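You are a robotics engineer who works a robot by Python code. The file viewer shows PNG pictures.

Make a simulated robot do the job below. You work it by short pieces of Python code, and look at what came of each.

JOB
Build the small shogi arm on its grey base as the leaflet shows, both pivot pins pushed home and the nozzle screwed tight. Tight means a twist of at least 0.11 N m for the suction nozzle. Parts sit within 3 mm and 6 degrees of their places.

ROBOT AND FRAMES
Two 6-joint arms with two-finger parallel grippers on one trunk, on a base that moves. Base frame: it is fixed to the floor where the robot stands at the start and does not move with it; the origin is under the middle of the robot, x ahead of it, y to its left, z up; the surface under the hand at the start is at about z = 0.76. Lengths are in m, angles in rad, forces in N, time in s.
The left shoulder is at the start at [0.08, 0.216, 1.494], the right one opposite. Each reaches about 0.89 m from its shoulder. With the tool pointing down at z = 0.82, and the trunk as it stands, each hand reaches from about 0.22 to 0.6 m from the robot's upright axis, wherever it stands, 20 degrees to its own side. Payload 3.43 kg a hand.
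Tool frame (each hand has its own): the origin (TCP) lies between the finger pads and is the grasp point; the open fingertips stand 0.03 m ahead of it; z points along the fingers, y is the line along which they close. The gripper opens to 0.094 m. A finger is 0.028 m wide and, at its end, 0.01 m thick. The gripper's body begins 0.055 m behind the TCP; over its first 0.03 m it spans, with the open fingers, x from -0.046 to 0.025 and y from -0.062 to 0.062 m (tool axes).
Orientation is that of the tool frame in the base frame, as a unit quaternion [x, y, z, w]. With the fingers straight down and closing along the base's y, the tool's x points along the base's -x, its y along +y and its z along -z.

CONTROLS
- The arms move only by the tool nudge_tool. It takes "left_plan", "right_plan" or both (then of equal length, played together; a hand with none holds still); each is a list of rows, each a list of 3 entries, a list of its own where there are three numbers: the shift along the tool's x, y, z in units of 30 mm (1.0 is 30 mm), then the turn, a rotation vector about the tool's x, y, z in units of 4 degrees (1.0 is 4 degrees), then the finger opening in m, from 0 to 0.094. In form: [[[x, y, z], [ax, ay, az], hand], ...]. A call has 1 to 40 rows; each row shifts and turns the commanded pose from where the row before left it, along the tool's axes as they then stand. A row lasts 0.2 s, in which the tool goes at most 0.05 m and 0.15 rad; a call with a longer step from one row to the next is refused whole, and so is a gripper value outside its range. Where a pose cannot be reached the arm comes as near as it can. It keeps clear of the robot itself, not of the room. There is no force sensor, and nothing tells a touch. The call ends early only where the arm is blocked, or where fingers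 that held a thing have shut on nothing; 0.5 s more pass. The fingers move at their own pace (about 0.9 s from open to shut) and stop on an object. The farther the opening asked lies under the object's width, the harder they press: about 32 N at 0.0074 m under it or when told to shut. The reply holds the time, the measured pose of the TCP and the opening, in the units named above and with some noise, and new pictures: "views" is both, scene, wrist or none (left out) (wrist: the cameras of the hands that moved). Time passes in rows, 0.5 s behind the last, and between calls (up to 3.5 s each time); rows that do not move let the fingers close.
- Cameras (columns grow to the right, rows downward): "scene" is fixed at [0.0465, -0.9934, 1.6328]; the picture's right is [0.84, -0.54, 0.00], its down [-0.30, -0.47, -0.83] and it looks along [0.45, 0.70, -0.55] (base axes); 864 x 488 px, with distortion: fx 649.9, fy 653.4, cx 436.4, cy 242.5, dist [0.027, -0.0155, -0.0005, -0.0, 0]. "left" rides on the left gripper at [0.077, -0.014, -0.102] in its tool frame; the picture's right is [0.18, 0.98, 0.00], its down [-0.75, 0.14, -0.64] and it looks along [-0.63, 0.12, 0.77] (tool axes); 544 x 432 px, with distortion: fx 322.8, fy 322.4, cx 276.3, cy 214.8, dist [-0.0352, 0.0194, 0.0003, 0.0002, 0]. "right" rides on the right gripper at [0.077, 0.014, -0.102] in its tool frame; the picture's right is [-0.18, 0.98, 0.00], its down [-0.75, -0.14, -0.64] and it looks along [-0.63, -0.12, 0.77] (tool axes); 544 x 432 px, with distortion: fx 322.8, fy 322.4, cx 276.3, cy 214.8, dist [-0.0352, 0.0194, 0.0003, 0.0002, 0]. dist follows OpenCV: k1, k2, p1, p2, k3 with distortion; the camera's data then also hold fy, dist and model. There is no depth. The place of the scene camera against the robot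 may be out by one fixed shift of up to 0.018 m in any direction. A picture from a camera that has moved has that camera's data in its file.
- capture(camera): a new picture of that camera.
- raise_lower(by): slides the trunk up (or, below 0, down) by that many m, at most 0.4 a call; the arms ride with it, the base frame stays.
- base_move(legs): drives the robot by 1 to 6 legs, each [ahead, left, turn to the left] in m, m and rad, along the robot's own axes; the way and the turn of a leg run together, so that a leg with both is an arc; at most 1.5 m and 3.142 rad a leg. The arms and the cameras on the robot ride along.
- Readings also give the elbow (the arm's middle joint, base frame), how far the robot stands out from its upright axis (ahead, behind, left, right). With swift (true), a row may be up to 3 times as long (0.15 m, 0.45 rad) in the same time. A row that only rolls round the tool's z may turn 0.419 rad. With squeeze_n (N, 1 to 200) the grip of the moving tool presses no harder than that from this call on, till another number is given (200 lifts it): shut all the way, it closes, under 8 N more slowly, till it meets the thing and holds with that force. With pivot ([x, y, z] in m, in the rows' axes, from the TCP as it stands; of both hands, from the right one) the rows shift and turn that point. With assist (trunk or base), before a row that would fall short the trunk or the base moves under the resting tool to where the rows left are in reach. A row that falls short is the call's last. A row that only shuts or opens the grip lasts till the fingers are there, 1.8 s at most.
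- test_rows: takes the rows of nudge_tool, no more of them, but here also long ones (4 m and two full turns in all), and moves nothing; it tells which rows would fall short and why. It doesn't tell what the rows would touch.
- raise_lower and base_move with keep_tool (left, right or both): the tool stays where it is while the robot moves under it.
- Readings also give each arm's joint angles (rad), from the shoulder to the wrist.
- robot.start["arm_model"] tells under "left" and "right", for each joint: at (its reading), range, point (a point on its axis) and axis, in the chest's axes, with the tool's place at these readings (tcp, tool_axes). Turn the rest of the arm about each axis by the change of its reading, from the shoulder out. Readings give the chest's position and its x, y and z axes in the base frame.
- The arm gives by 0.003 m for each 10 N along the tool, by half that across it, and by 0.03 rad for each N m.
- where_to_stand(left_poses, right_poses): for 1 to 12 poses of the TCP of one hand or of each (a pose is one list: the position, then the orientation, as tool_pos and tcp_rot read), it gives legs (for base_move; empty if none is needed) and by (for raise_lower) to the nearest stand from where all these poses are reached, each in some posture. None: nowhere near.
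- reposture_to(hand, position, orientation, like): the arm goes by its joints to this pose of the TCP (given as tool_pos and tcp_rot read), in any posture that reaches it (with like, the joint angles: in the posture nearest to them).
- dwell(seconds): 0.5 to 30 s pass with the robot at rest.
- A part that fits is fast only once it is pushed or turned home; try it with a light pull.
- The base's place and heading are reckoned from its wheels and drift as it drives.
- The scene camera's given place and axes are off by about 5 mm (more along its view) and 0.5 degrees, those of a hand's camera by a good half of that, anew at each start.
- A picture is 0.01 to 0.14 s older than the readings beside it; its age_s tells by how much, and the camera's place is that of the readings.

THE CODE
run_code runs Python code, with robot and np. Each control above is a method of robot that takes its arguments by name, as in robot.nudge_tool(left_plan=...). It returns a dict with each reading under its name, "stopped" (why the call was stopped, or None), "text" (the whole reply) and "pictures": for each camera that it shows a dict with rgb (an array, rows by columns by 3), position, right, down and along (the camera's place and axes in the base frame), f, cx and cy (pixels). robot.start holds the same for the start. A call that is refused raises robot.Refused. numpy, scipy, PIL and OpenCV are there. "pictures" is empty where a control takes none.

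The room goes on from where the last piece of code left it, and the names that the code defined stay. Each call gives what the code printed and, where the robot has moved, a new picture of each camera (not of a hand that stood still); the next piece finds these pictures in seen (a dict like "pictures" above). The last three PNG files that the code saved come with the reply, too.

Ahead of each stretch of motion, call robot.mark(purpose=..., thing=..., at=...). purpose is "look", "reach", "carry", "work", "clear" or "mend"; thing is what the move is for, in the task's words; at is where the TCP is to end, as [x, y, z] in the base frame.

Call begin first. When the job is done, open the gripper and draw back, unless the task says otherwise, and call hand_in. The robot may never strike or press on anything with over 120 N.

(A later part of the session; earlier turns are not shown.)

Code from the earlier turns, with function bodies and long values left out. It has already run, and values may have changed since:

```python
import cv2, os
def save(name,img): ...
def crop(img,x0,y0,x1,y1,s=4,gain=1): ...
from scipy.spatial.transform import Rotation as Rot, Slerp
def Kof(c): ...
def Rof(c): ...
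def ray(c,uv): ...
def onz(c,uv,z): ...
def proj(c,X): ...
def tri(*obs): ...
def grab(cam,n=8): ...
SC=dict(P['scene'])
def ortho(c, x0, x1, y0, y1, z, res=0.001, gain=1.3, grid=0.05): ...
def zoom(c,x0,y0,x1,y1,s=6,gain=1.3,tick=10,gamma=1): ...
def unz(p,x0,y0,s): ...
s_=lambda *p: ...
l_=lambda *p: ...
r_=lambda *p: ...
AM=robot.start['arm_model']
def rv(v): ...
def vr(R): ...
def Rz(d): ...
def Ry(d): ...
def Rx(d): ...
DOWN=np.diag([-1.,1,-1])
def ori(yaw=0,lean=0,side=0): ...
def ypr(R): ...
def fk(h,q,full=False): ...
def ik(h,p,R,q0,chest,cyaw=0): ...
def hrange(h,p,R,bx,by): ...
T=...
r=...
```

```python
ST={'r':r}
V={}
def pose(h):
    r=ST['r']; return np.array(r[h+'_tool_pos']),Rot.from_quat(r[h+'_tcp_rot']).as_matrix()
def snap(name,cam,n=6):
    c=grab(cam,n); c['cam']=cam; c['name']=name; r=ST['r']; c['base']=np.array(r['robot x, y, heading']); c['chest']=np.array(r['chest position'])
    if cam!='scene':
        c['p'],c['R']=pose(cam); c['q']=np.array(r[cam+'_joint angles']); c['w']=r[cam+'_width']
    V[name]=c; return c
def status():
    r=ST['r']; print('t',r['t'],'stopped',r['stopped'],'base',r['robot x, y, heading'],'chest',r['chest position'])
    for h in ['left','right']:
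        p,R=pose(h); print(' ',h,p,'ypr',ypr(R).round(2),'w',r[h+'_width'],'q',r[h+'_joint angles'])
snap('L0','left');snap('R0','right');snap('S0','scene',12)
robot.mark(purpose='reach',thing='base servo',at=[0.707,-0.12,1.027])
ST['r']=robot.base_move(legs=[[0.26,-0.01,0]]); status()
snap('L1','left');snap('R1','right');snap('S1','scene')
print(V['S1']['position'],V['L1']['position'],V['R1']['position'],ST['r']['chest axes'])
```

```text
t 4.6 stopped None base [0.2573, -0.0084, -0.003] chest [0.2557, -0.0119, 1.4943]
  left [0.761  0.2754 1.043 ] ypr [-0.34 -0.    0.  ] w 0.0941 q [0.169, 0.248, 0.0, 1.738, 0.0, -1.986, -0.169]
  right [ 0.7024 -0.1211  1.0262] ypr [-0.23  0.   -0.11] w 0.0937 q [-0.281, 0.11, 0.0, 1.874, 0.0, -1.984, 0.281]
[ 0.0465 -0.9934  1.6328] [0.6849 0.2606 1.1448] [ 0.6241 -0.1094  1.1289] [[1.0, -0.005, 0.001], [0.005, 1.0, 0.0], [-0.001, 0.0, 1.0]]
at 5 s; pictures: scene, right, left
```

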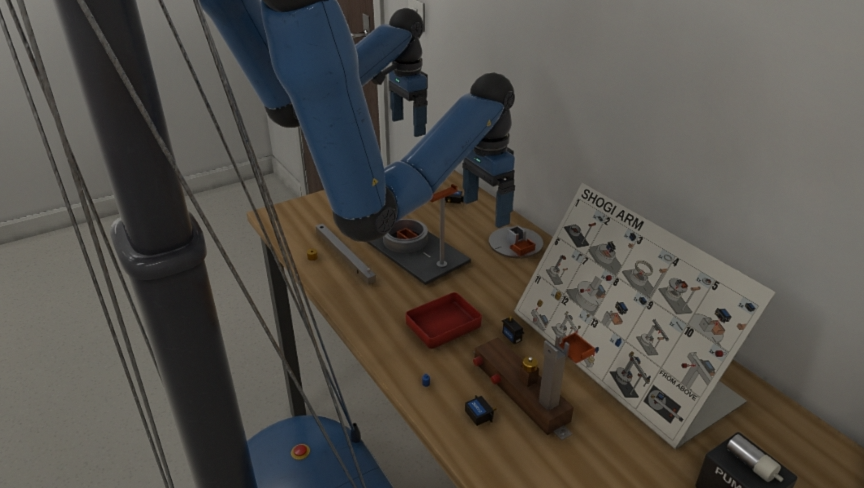

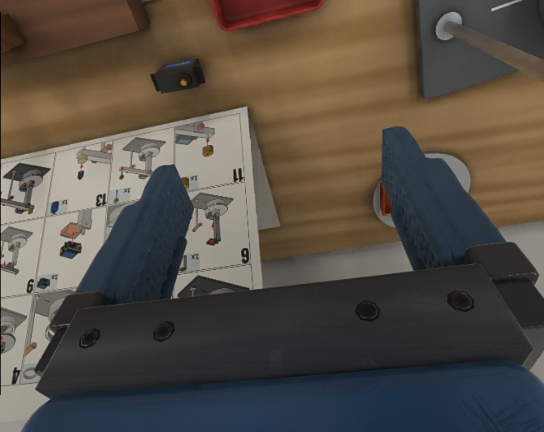

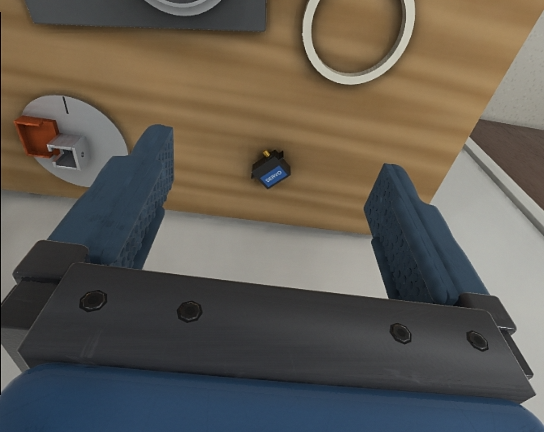

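```python
robot.mark(purpose='reach',thing='base servo',at=[0.702,-0.121,0.916])
ST['r']=robot.raise_lower(by=-0.11); status()
snap('L2','left');snap('R2','right');snap('S2','scene')
save('a.png',crop(V['R2']['rgb'],0,0,300,320,4,1.25)[::-1,::-1])
save('b.png',zoom(V['L1'],0,70,160,210,8,1.3))
save('c.png',crop(V['R1']['rgb'],0,90,280,330,5,1.25)[::-1,::-1])
```

```text
t 6.5 stopped None base [0.2575, -0.0084, -0.003] chest [0.2573, -0.0106, 1.3849]
  left [0.7627 0.2754 0.9322] ypr [-0.34 -0.    0.  ] w 0.0941 q [0.169, 0.248, 0.0, 1.74, 0.0, -1.988, -0.169]
  right [ 0.7048 -0.1234  0.9177] ypr [-0.23  0.   -0.11] w 0.0937 q [-0.281, 0.11, 0.0, 1.874, 0.0, -1.984, 0.281]
at 7 s; pictures: scene, right, left, a.png, b.png, c.png
```

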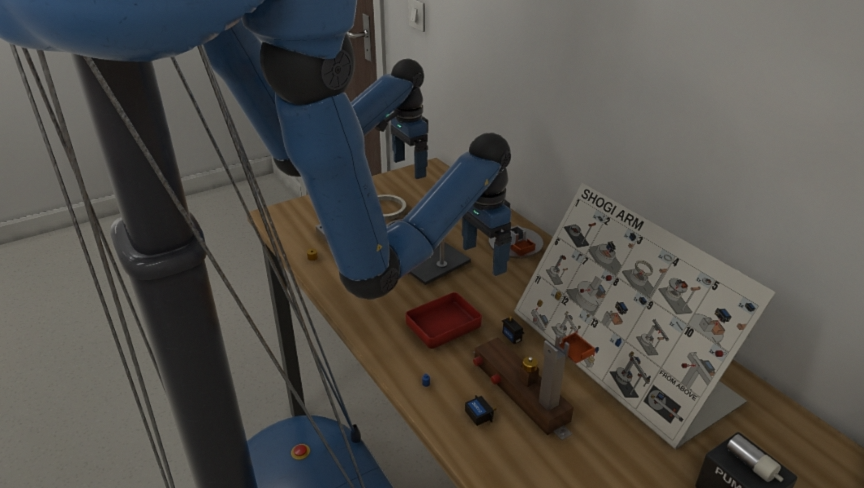

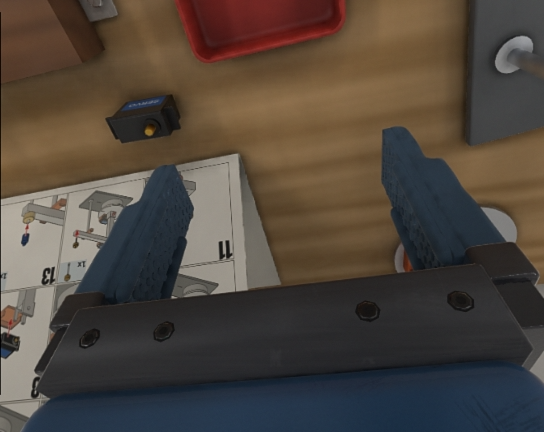

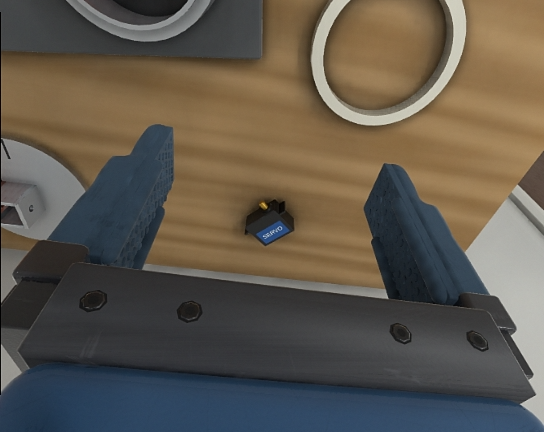

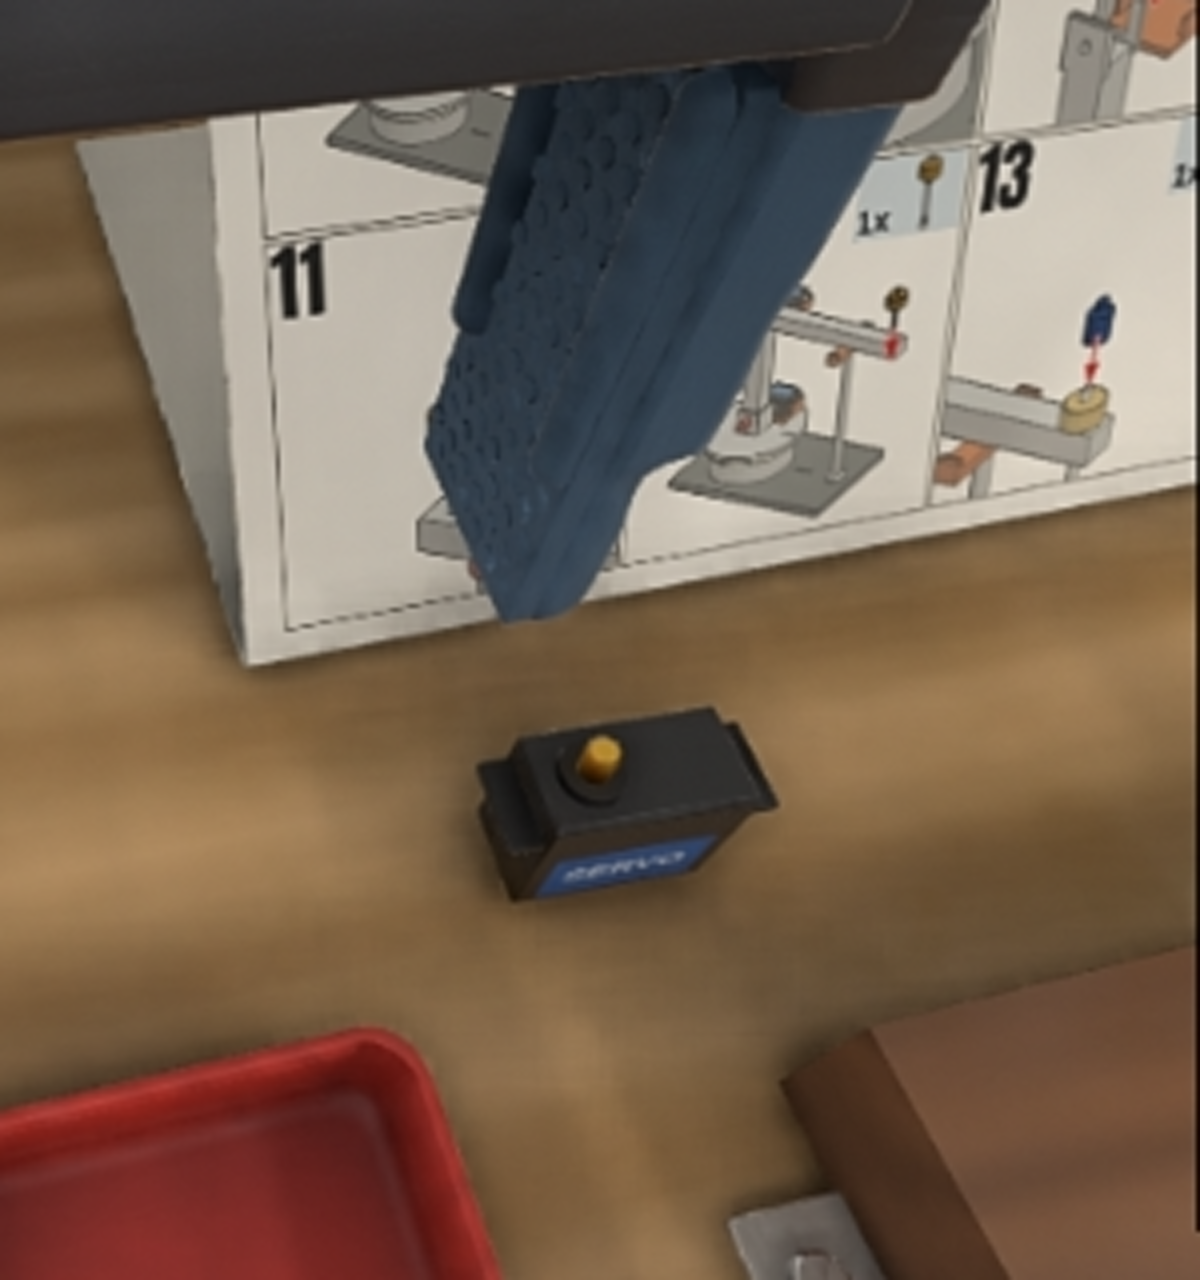

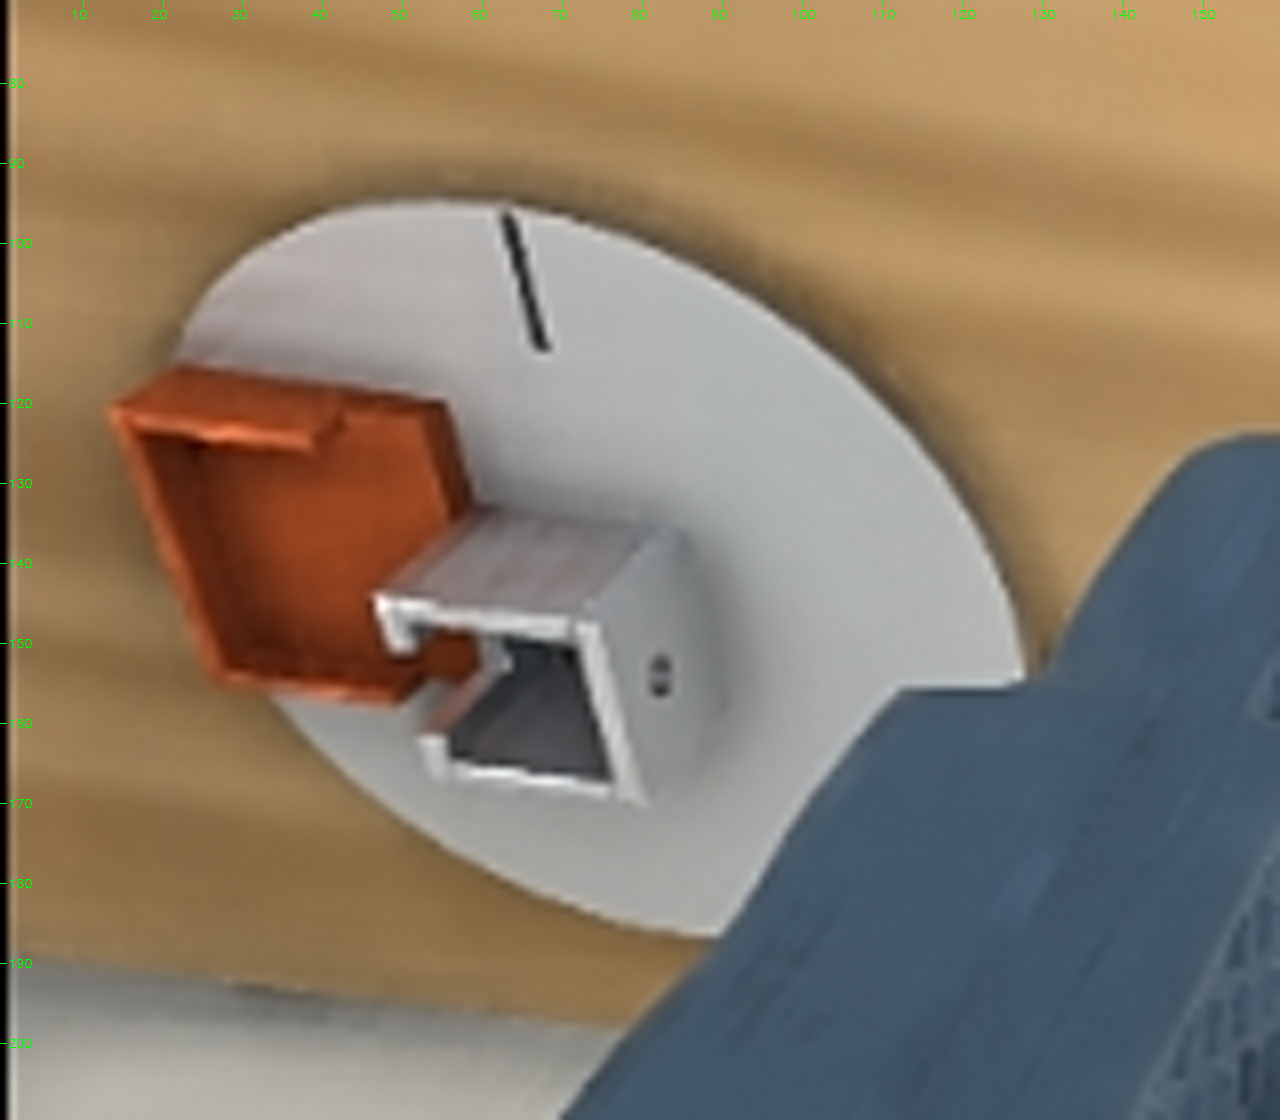

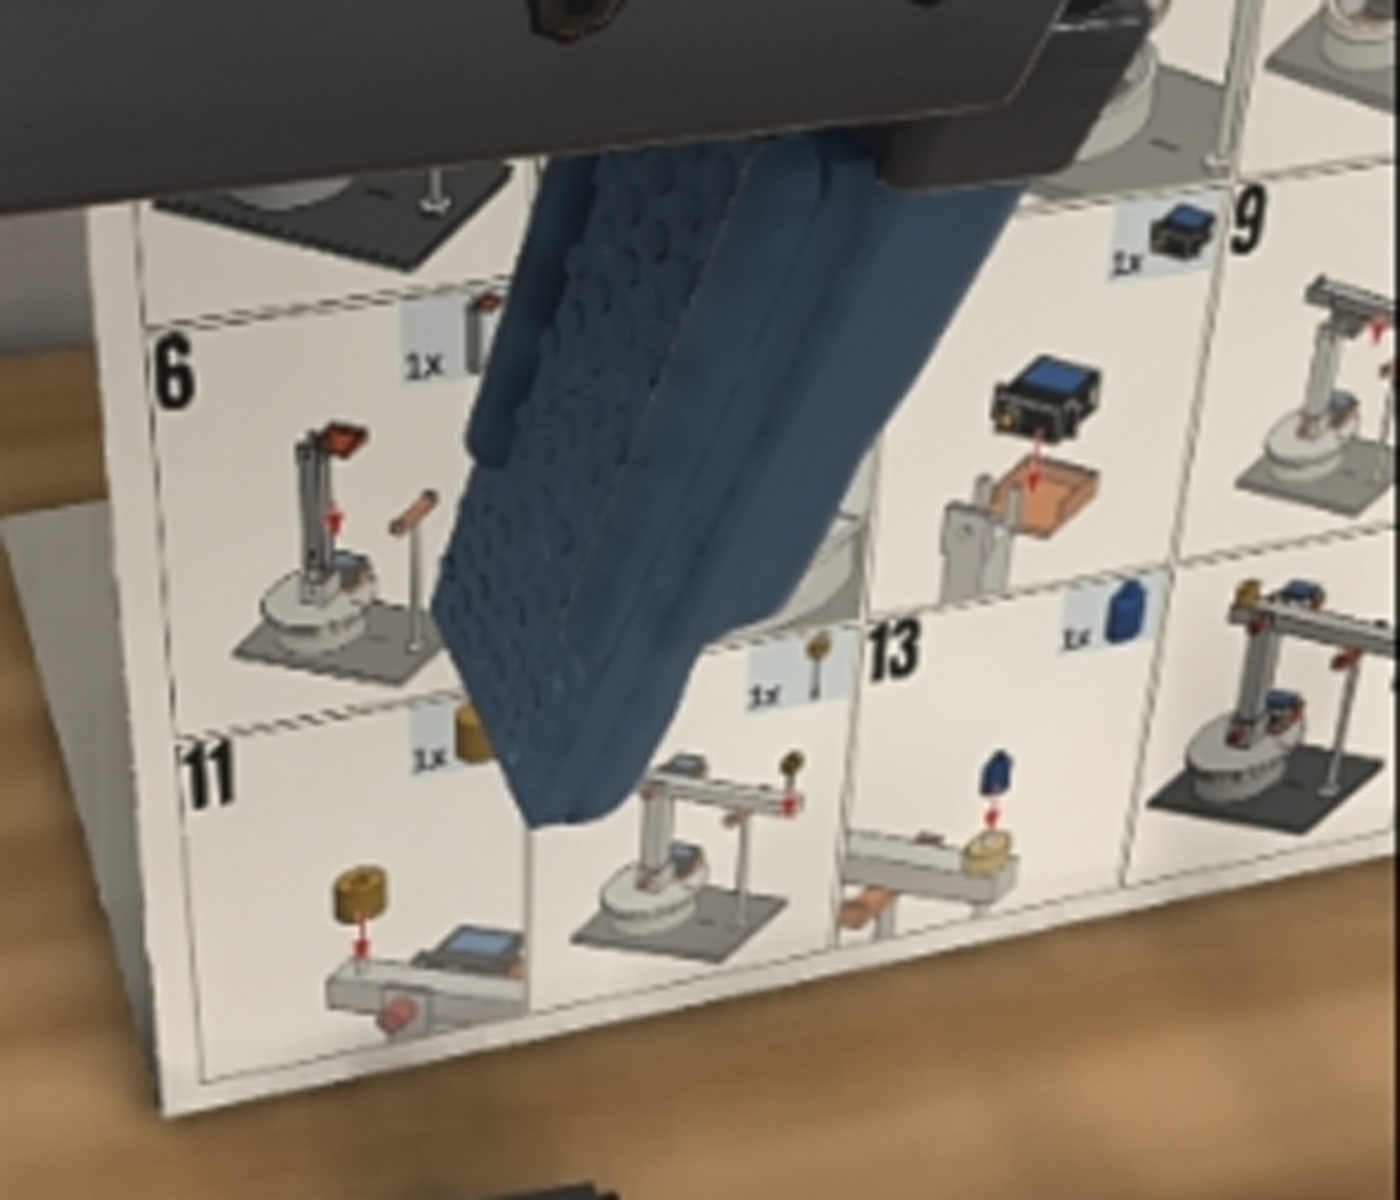

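```python
src=r'''
PV={};PS={};P0={}
def par(n,v,s,reset=True):
    if reset or n not in PV: PV[n]=float(v);P0[n]=float(v);PS[n]=float(s)
def pars(pre,s,**kw):
    for k,v in kw.items(): par(pre+'.'+k,*(v if isinstance(v,tuple) else (v,s)))
SIX=['x','y','z','a','b','c']
def g6(pre): return np.array([PV[pre+'.'+k] for k in SIX])
def set6(pre,v,s):
    for k,a,b in zip(SIX,v,s): par(pre+'.'+k,a,b)
class NS:
    def __init__(s,p): s._p=p
    def __getattr__(s,k): return PV[s._p+'.'+k]
def T4(R,p):
    T=np.eye(4);T[:3,:3]=R;T[:3,3]=p;return T
def T6(v): return T4(Rx(v[3])@Ry(v[4])@Rz(v[5]),v[:3])   # mm, deg
def to6(T):
    return np.r_[T[:3,3],Rot.from_matrix(T[:3,:3]).as_euler('XYZ',degrees=True)]
inv=np.linalg.inv
def ap(T,X): return np.asarray(X,float)@T[:3,:3].T+T[:3,3]
def orth(M):
    u,s,vt=np.linalg.svd(M);return u@vt
def mount0(h):
    s=1 if h=='right' else -1
    return T4(orth(np.array([[-0.1834*s,0.983,0],[-0.7538,-0.141*s,-0.6418],[-0.631,-0.1174*s,0.7669]]).T),[77,14*s,-102])
M0={h:mount0(h) for h in ['left','right']}
def toolT(vn):
    c=V[vn]; d=g6('v'+vn); T=c['T'].copy()
    T[:3,:3]=rv(np.radians(d[3:]))@T[:3,:3]; T[:3,3]+=d[:3]
    a=g6('arm'+c['cam']); T[:3,:3]=rv(np.radians(a[3:]))@T[:3,:3]; T[:3,3]+=a[:3]
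    return stT(c['st'])@T
def stT(st):
    o=np.array([700.,100,0]); s=NS('st%d'%st); R=Rz(s.c); return T4(R,o-R@o+[s.x,s.y,0])
def cam(vn):
    c=V[vn]
    if c['cam']=='scene': T=T4(Rof(c),np.array(c['position'])*1000)@T6(g6('mscene'))
    else: T=toolT(vn)@M0[c['cam']]@T6(g6('m'+c['cam']))
    k=NS('k'+c['cam'])
    return dict(position=T[:3,3],right=T[:3,0],down=T[:3,1],along=T[:3,2],f=c['f']+k.f,fy=c['fy']+k.f,cx=c['cx']+k.cx,cy=c['cy']+k.cy,dist=c['dist'],rgb=c['rgb'])
def box(x0,x1,y0,y1,z0,z1,e=True): return ('b',np.array([min(x0,x1),min(y0,y1),min(z0,z1)]),np.array([max(x0,x1),max(y0,y1),max(z0,z1)]),e)
def cyl(ax,c1,c2,r,a0,a1,ri=0,e=True): return ('c',{'z':[0,1,2],'x':[1,2,0],'y':[0,2,1]}[ax],(c1,c2,r,min(a0,a1),max(a0,a1),ri),e)
def circ(ax,c1,c2,r,a): return ('o',{'z':[0,1,2],'x':[1,2,0],'y':[0,2,1]}[ax],(c1,c2,r,a,a,0),True)
def seg(a,b): return ('l',np.array(a,float),np.array(b,float),True)
SH={};INST={};NSAMP={}
def inst(n,shape,v,s,parent=None):
    INST[n]=(shape,parent); set6(n,v,s)
def instT(n,vn=None):
    sh,pa=INST[n]; T=T6(g6(n))
    if pa is None: return T
    if pa=='table': T[2,3]+=PV['table.z']; return T
    if isinstance(pa,tuple): return toolT(V[vn]['tools'][pa[0]])@pa[1]@T
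    return instT(pa,vn)@T
def inside(pr,X):
    m=np.zeros(len(X),bool)
    for p in pr:
        if p[0]=='b': m|=((X>p[1])&(X<p[2])).all(1)
        elif p[0]=='c':
            Y=X[:,p[1]];c1,c2,r,a0,a1,ri=p[2]; d=np.hypot(Y[:,0]-c1,Y[:,1]-c2); m|=(d<r)&(d>=ri)&(Y[:,2]>a0)&(Y[:,2]<a1)
    return m
def hit(pr,X,C,eps=0.12):
    D=C-X; D=np.where(np.abs(D)<1e-9,1e-9,D); m=np.zeros(len(X),bool)
    for p in pr:
        if p[0]=='b':
            a=(p[1]+eps-X)/D;b=(p[2]-eps-X)/D; m|=np.maximum(np.minimum(a,b).max(1),0)<np.minimum(np.maximum(a,b).min(1),1)
        elif p[0]=='c':
            Y=X[:,p[1]];E=D[:,p[1]];c1,c2,r,a0,a1,ri=p[2]
            a=(a0+eps-Y[:,2])/E[:,2];b=(a1-eps-Y[:,2])/E[:,2];t0=np.maximum(np.minimum(a,b),0);t1=np.minimum(np.maximum(a,b),1)
            o=Y[:,:2]-[c1,c2];A=(E[:,:2]**2).sum(1);B=(o*E[:,:2]).sum(1);O=(o*o).sum(1)
            ds=B*B-A*(O-(r-eps)**2);q=np.sqrt(np.maximum(ds,0));t0=np.maximum(t0,(-B-q)/A);t1=np.minimum(t1,(-B+q)/A)
            k=(ds>0)&(t0<t1)
            if ri>0:
                ds=B*B-A*(O-(ri+eps)**2);q=np.sqrt(np.maximum(ds,0));k&=~((ds>0)&((-B-q)/A<=t0)&((-B+q)/A>=t1))
            m|=k
    return m
def samples(shape,C,full=False):
    pr=SH[shape](); X=[];Tn=[];K=[]; ns=NSAMP.setdefault(shape,{})
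    def line(key,a,b,k):
        if key not in ns:
            L=np.linalg.norm(b-a); n=int(np.clip(L/2.0,1,30)); ns[key]=((np.arange(n)+0.7)/(n+0.4))[:,None]
        t=ns[key]; X.append(a+(b-a)*t)
        if full: Tn.append(np.tile((b-a)/(np.linalg.norm(b-a)+1e-9),(len(t),1)));K.append(np.full(len(t),k))
    for i,p in enumerate(pr):
        if not p[3]: continue
        if p[0]=='l': line((i,),p[1],p[2],0)
        elif p[0]=='b':
            for ax in range(3):
                o=[(ax+1)%3,(ax+2)%3]
                for s in (1,2):
                    for t in (1,2):
                        a=p[1].copy();a[o[0]]=p[s][o[0]];a[o[1]]=p[t][o[1]];b=a.copy();b[ax]=p[2][ax];line((i,ax,s,t),a,b,1)
        else:
            c1,c2,r,a0,a1,ri=p[2]; ip=np.argsort(p[1])
            if (i,) not in ns:
                n=int(np.clip(r*3.2,14,110)); th=np.arange(n)*2*np.pi/n; ns[(i,)]=(np.cos(th),np.sin(th))
            co,si=ns[(i,)]
            for rr in ([r,ri] if ri!=0 else [r]):
                for a in ([a0,a1] if p[0]=='c' else [a0]):
                    X.append(np.stack([c1+rr*co,c2+rr*si,a+0*co],1)[:,ip])
                    if full: Tn.append(np.stack([-si,co,0*co],1)[:,ip]);K.append(np.full(len(co),int(p[0]=='c')))
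            if p[0]=='c':
                Cc=C[p[1]];d=np.hypot(Cc[0]-c1,Cc[1]-c2);ph=np.arctan2(Cc[1]-c2,Cc[0]-c1);al=np.arccos(min(r/d,1))
                for s in (-1,1):
                    u,v=c1+r*np.cos(ph+s*al),c2+r*np.sin(ph+s*al); line((i,s),np.array([u,v,a0])[ip],np.array([u,v,a1])[ip],0)
    X=np.concatenate(X)
    if not full: return X
    Tn=np.concatenate(Tn);K=np.concatenate(K)
    ax=np.eye(3)[np.argmin(np.abs(Tn)+[2e-9,1e-9,0],1)];u=np.cross(Tn,ax);u/=np.linalg.norm(u,axis=1)[:,None]+1e-12;w=np.cross(Tn,u)
    cnt=sum(inside(pr,X+0.15*(s*u+t*w)).astype(int) for s in(-1,1) for t in(-1,1))
    return X,Tn,np.where(K==1,cnt%2==1,cnt<4)
def shape(n,f): SH[n]=f; NSAMP.pop(n,None); [EO.pop(k) for k in list(EO) if INST[k[1]][0]==n]
def grip_prims(w,m=1.5):
    h=w*500; pr=[box(-46,25+m,-64,64,-140,-55+m)]
    for s in(-1,1): pr+=[box(-14-m,14+m,s*(h-m),s*(h+11+m),-60,30+m),box(-14-m,14+m,s*(h-m),s*(h+16+m),-60,10+m)]
    return pr
EO={};PO=[];MASK={}
def visible(vn,n):
    c=cam(vn);T=instT(n,vn);X,Tn,ok=samples(INST[n][0],ap(inv(T),c['position']),True);W=ap(T,X)
    for o in set(V[vn]['objs'])|{n}:
        Ti=inv(instT(o,vn)); ok&=~hit(SH[INST[o][0]](),ap(Ti,W),ap(Ti,c['position']))
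    for h,tv in V[vn]['tools'].items():
        Ti=inv(toolT(tv)); ok&=~hit(grip_prims(V[tv]['w']),ap(Ti,W),ap(Ti,c['position']))
    q=(W-c['position'])@Rof(c); ok&=(q[:,2]>20)&(np.hypot(q[:,0],q[:,1])<1.25*q[:,2])
    uv=proj(c,W);t=proj(c,W+0.2*Tn@T[:3,:3].T)-uv;t/=np.linalg.norm(t,axis=1)[:,None]+1e-12
    H,Wd=c['rgb'].shape[:2]; ok&=(uv[:,0]>5)&(uv[:,0]<Wd-4)&(uv[:,1]>3)&(uv[:,1]<H-4)
    for (x0,y0,x1,y1) in MASK.get(vn,[]): ok&=~((uv[:,0]>x0)&(uv[:,0]<x1)&(uv[:,1]>y0)&(uv[:,1]<y1))
    i=np.where(ok)[0]; return i,uv[i],t[i]
def measure(vn,n,rad=2.5,thr=0.16):
    i,uv,t=visible(vn,n)
    if len(i)==0: EO.pop((vn,n),None); return
    nn=np.c_[-t[:,1],t[:,0]]; c=V[vn]
    if 'sq' not in c: c['sq']=np.sqrt(np.maximum(c['rgb'],0)+4).astype(np.float32)
    s=np.arange(-rad-0.75,rad+0.76,0.25); pf=0
    for k in(-1,0,1):
        Q=(uv[:,None]+nn[:,None]*s[None,:,None]+k*t[:,None]).astype(np.float32); pf=pf+cv2.remap(c['rgb'].astype(np.float32),Q[...,0],Q[...,1],cv2.INTER_CUBIC,borderMode=cv2.BORDER_REPLICATE)/3
    g=np.linalg.norm(pf[:,4:]-pf[:,:-4],axis=2)/(2*np.sqrt(pf.mean((1,2))+4))[:,None]; s=s[2:-2]
    pk=(g[:,1:-1]>=g[:,:-2])&(g[:,1:-1]>g[:,2:]); sc=pk*np.sqrt(g[:,1:-1])*(g[:,1:-1]>thr)*np.exp(-0.5*(s[1:-1]/(0.7*rad))**2)
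    j=sc.argmax(1)+1;a=np.arange(len(j));ok=sc.max(1)>0
    d=s[j]+0.25*0.5*(g[a,j-1]-g[a,j+1])/np.minimum(g[a,j-1]-2*g[a,j]+g[a,j+1],-1e-9)
    w=np.clip(g[a,j]/0.8,0.3,1)
    if ok.sum()==0: EO.pop((vn,n),None); return
    EO[(vn,n)]=(i[ok],(uv+nn*d[:,None])[ok],nn[ok],w[ok])
def eres(vn,n):
    i,uv,nn,w=EO[(vn,n)];c=cam(vn);T=instT(n,vn);X=samples(INST[n][0],ap(inv(T),c['position']))[i]
    return ((proj(c,ap(T,X))-uv)*nn).sum(1)
def pt(vn,n,f,uv,s=0.7): PO.append((vn,n,f,np.array(uv,float),s))
def pres(o):
    vn,n,f,uv,s=o
    X=np.array([PV[f+'.'+k] for k in 'xyz']) if n is None else ap(instT(n,vn),f() if callable(f) else f)
    return proj(cam(vn),X)-uv
class Spy(dict):
    log=None
    def __getitem__(s,k):
        if s.log is not None: s.log.add(k)
        return dict.__getitem__(s,k)
PV=Spy()
SD={}
def solve(free,views,objs=None,it=4,edges=True,points=True,verb=True):
    bl=[]
    if edges: bl+=[(lambda k=k:eres(*k),EO[k][3]/1.0,0.45) for k in EO if k[0] in views and (objs is None or k[1] in objs)]
    if points: bl+=[(lambda o=o:pres(o),np.ones(2)/o[4],None) for o in PO if o[0] in views and (objs is None or o[1] in objs)]
    isf=lambda k:PS[k]>0 and any(k==f or k.split('.')[0]==f for f in free)
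    deps=[]
    for f,w,c in bl:
        PV.log=set();f();deps.append([k for k in PV.log if isf(k)]);PV.log=None
    names=sorted(set(sum(deps,[])));ix={k:i for i,k in enumerate(names)}
    if not names: return
    for _ in range(it):
        lin=[]
        for (f,w,c),dp in zip(bl,deps):
            if not dp: continue
            r=f();J=np.zeros((len(r),len(dp)))
            for a,k in enumerate(dp):
                v=PV[k];PV[k]=v+0.01;J[:,a]=(f()-r)/0.01;PV[k]=v
            lin.append((r,J,[ix[k] for k in dp],w,c))
        d=np.zeros(len(names))
        for inner in range(8):
            H=np.diag([1/PS[k]**2 for k in names]);g=np.array([(PV[k]-P0[k])/PS[k]**2 for k in names])
            for r,J,ii,w,c in lin:
                e=r+J@d[ii]
                W=w*w/(1+(e/(c*(3 if inner<2 else 1)))**2) if c else w*w/np.maximum(1,np.linalg.norm(e*w)/2)
                H[np.ix_(ii,ii)]+=J.T@(J*W[:,None]);g[ii]+=J.T@(W*r)
            d=-np.linalg.solve(H,g)
        for k in names: PV[k]+=d[ix[k]]
        if np.abs(d).max()<0.02: break
    SD.update(zip(names,np.sqrt(np.diag(inv(H)))))
def fit(free,views,objs=None,rads=(3,2,1.5),points=True):
    for rad in rads:
        for vn in views:
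            for n in V[vn]['objs']:
                if objs is None or n in objs: measure(vn,n,rad)
        solve(free,views,objs,it=1,points=points)
    print(' '.join('%s/%s:%d,%.2f'%(k[0],k[1],len(EO[k][0]),np.median(np.abs(eres(*k)))) for k in EO if k[0] in views and (objs is None or k[1] in objs)))
def show(*pres_):
    for p in pres_: print(p,' '.join('%s=%.2f(%.2f)'%(k.split('.')[1],PV[k],SD.get(k,0)) for k in PV if k.split('.')[0]==p and (PS[k]>0 or PV[k]!=0)))
def over(vn,objs=None,bx=None,s=None,gain=1.3,gamma=0.8,dots=True,size=1000):
    objs=objs or V[vn]['objs']; U=[visible(vn,n)[1] for n in objs]; A=np.concatenate(U); H,W=V[vn]['rgb'].shape[:2]
    if bx is None: bx=(max(0,int(A[:,0].min())-15),max(0,int(A[:,1].min())-15),min(W,int(A[:,0].max())+15),min(H,int(A[:,1].max())+15)) if len(A) else (0,0,W,H)
    s=s or max(1,min(10,int(size/max(bx[2]-bx[0],bx[3]-bx[1]))))
    im=zoom(V[vn],*bx,s,gain,10 if s>3 else 50,gamma)
    if dots:
        for u,col in zip(U,[(255,0,255),(0,255,255),(255,255,0),(0,255,0),(255,60,60)]*5):
            for p in u: cv2.circle(im,tuple(int(round(a*16)) for a in((p-bx[:2]+0.5)*s-0.5)),18,col,-1,cv2.LINE_AA,4)
    cv2.putText(im,'%s %s x%d'%(vn,str(bx[:2]),s),(30,im.shape[0]-8),0,0.5,(0,255,0),1)
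    return im
def tile(ims,nc=2):
    rows=[]
    for i in range(0,len(ims),nc):
        r=ims[i:i+nc];h=max(a.shape[0] for a in r);rows.append(np.hstack([np.pad(a,((0,h-a.shape[0]),(0,0),(0,0))) for a in r]))
    w=max(a.shape[1] for a in rows);return np.vstack([np.pad(a,((0,0),(0,w-a.shape[1]),(0,0))) for a in rows])
def tr(*o):
    X,e=tri(*[(cam(o[i]),np.array(o[i+1],float)) for i in range(0,len(o),2)]); return X.round(1),np.abs(e).max()
def oz(vn,uv,z): return onz(cam(vn),uv,z).round(1)
'''
exec(src)
STANCE={0:(np.array([0,0.]),0.0),1:(np.array([0.2570,-0.0105]),np.degrees(-0.005))}
def fkw(h,q,st,cz):
    p,R=fk(h,q); xy,yw=STANCE[st]; C=Rz(yw); return C@p+[xy[0],xy[1],cz],orth(C@R)
for h in ['left','right']:
    set6('m'+h,[0]*6,[3,3,3,.4,.4,.4]); set6('arm'+h,[0]*6,[0]*6)
set6('mscene',[0]*6,[12,12,15,.6,.6,.6])
for k in ['left','right','scene']: pars('k'+k,1.0,f=0,cx=0,cy=0)
pars('st0',6,x=0,y=0,c=(0,0.5)); pars('st1',0,x=0,y=0,c=0); par('table.z',735,10)
def reg(vn,st,cz):
    c=V[vn]; c['st']=st; c.setdefault('objs',[]); k=vn[1:]; c['tools']={'left':'L'+k,'right':'R'+k}
    if c['cam']=='scene': return
    p,R=fkw(c['cam'],c['q'],st,cz); c['Tfk']=T4(R,p*1000); c['Trd']=T4(c['R'],c['p']*1000); c['Tcm']=T4(Rof(c),c['position']*1000)@inv(M0[c['cam']])
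    c['T']=c['Tfk']; set6('v'+vn,[0]*6,[.5,.5,.5,.08,.08,.08])
    print(vn,'fk',(p*1000).round(1),ypr(R).round(2),'| rd-fk',(c['Trd']-c['Tfk'])[:3,3].round(1),np.degrees(vr(c['R']@R.T)).round(2),'| cm-fk',(c['Tcm']-c['Tfk'])[:3,3].round(1),np.degrees(vr(c['Tcm'][:3,:3]@R.T)).round(2))
for k,st,cz in [('0',0,1.4945),('1',1,1.4945),('2',1,1.3845)]:
    for a in 'LRS': reg(a+k,st,cz)
print(ST['r']['trunk travel left (down, up)'])
save('a.png',tile([zoom(V['R2'],95,80,195,155,7,1.5,10,0.7),zoom(V['R1'],130,40,230,115,7,1.5,10,0.7),zoom(V['L2'],225,185,325,260,7,1.5,10,0.7),zoom(V['L1'],225,135,325,210,7,1.5,10,0.7)]))
save('b.png',tile([zoom(V['L2'],40,0,280,70,5,1.3),zoom(V['L0'],20,110,260,240,5,1.3),zoom(V['R0'],384,130,544,260,5,1.3)],1))
save('c.png',tile([zoom(V['L2'],300,0,480,135,5,1.2),zoom(V['L0'],245,170,345,255,5,1.2)],2))
```

```text
L0 fk [ 504.   288.  1041.9] [0.   0.02 0.01] | rd-fk [ 1.2  0.9 -1.3] [0.11 0.14 0.  ] | cm-fk [ 0.1 -0.3  0.2] [ 0.07  0.04 -0.03]
R0 fk [ 447.  -109.7 1027.2] [ 0.    0.01 -0.  ] | rd-fk [-1.1 -0.2 -0.1] [ 0.    0.01 -0.  ] | cm-fk [-0.2 -1.3 -1.3] [ 0.1  -0.02 -0.03]
L1 fk [ 762.4  275.  1041.9] [-0.29  0.02  0.01] | rd-fk [-1.4  0.4  1.1] [-0.01  0.02 -0.06] | cm-fk [-0.3 -0.5  1.1] [ 0.06 -0.07  0.07]
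R1 fk [ 703.4 -122.4 1027.2] [-0.28  0.01 -0.  ] | rd-fk [-1.   1.3 -1. ] [-0.11  0.01  0.05] | cm-fk [-2.4 -1.5 -0.2] [-0.02 -0.03 -0.08]
L2 fk [762.2 274.9 932.5] [-0.29  0.02  0.01] | rd-fk [ 0.5  0.5 -0.3] [-0.01  0.02 -0.06] | cm-fk [ 0.5 -1.4 -0.8] [-0.08  0.01  0.08]
R2 fk [ 703.4 -122.4  917.2] [-0.28  0.01 -0.  ] | rd-fk [ 1.4 -1.   0.5] [-0.11  0.01  0.05] | cm-fk [-0.9 -0.4 -1. ] [-0.08  0.03 -0.08]
[-0.716, 0.124]
at 7 s; pictures: a.png, b.png, c.png
```

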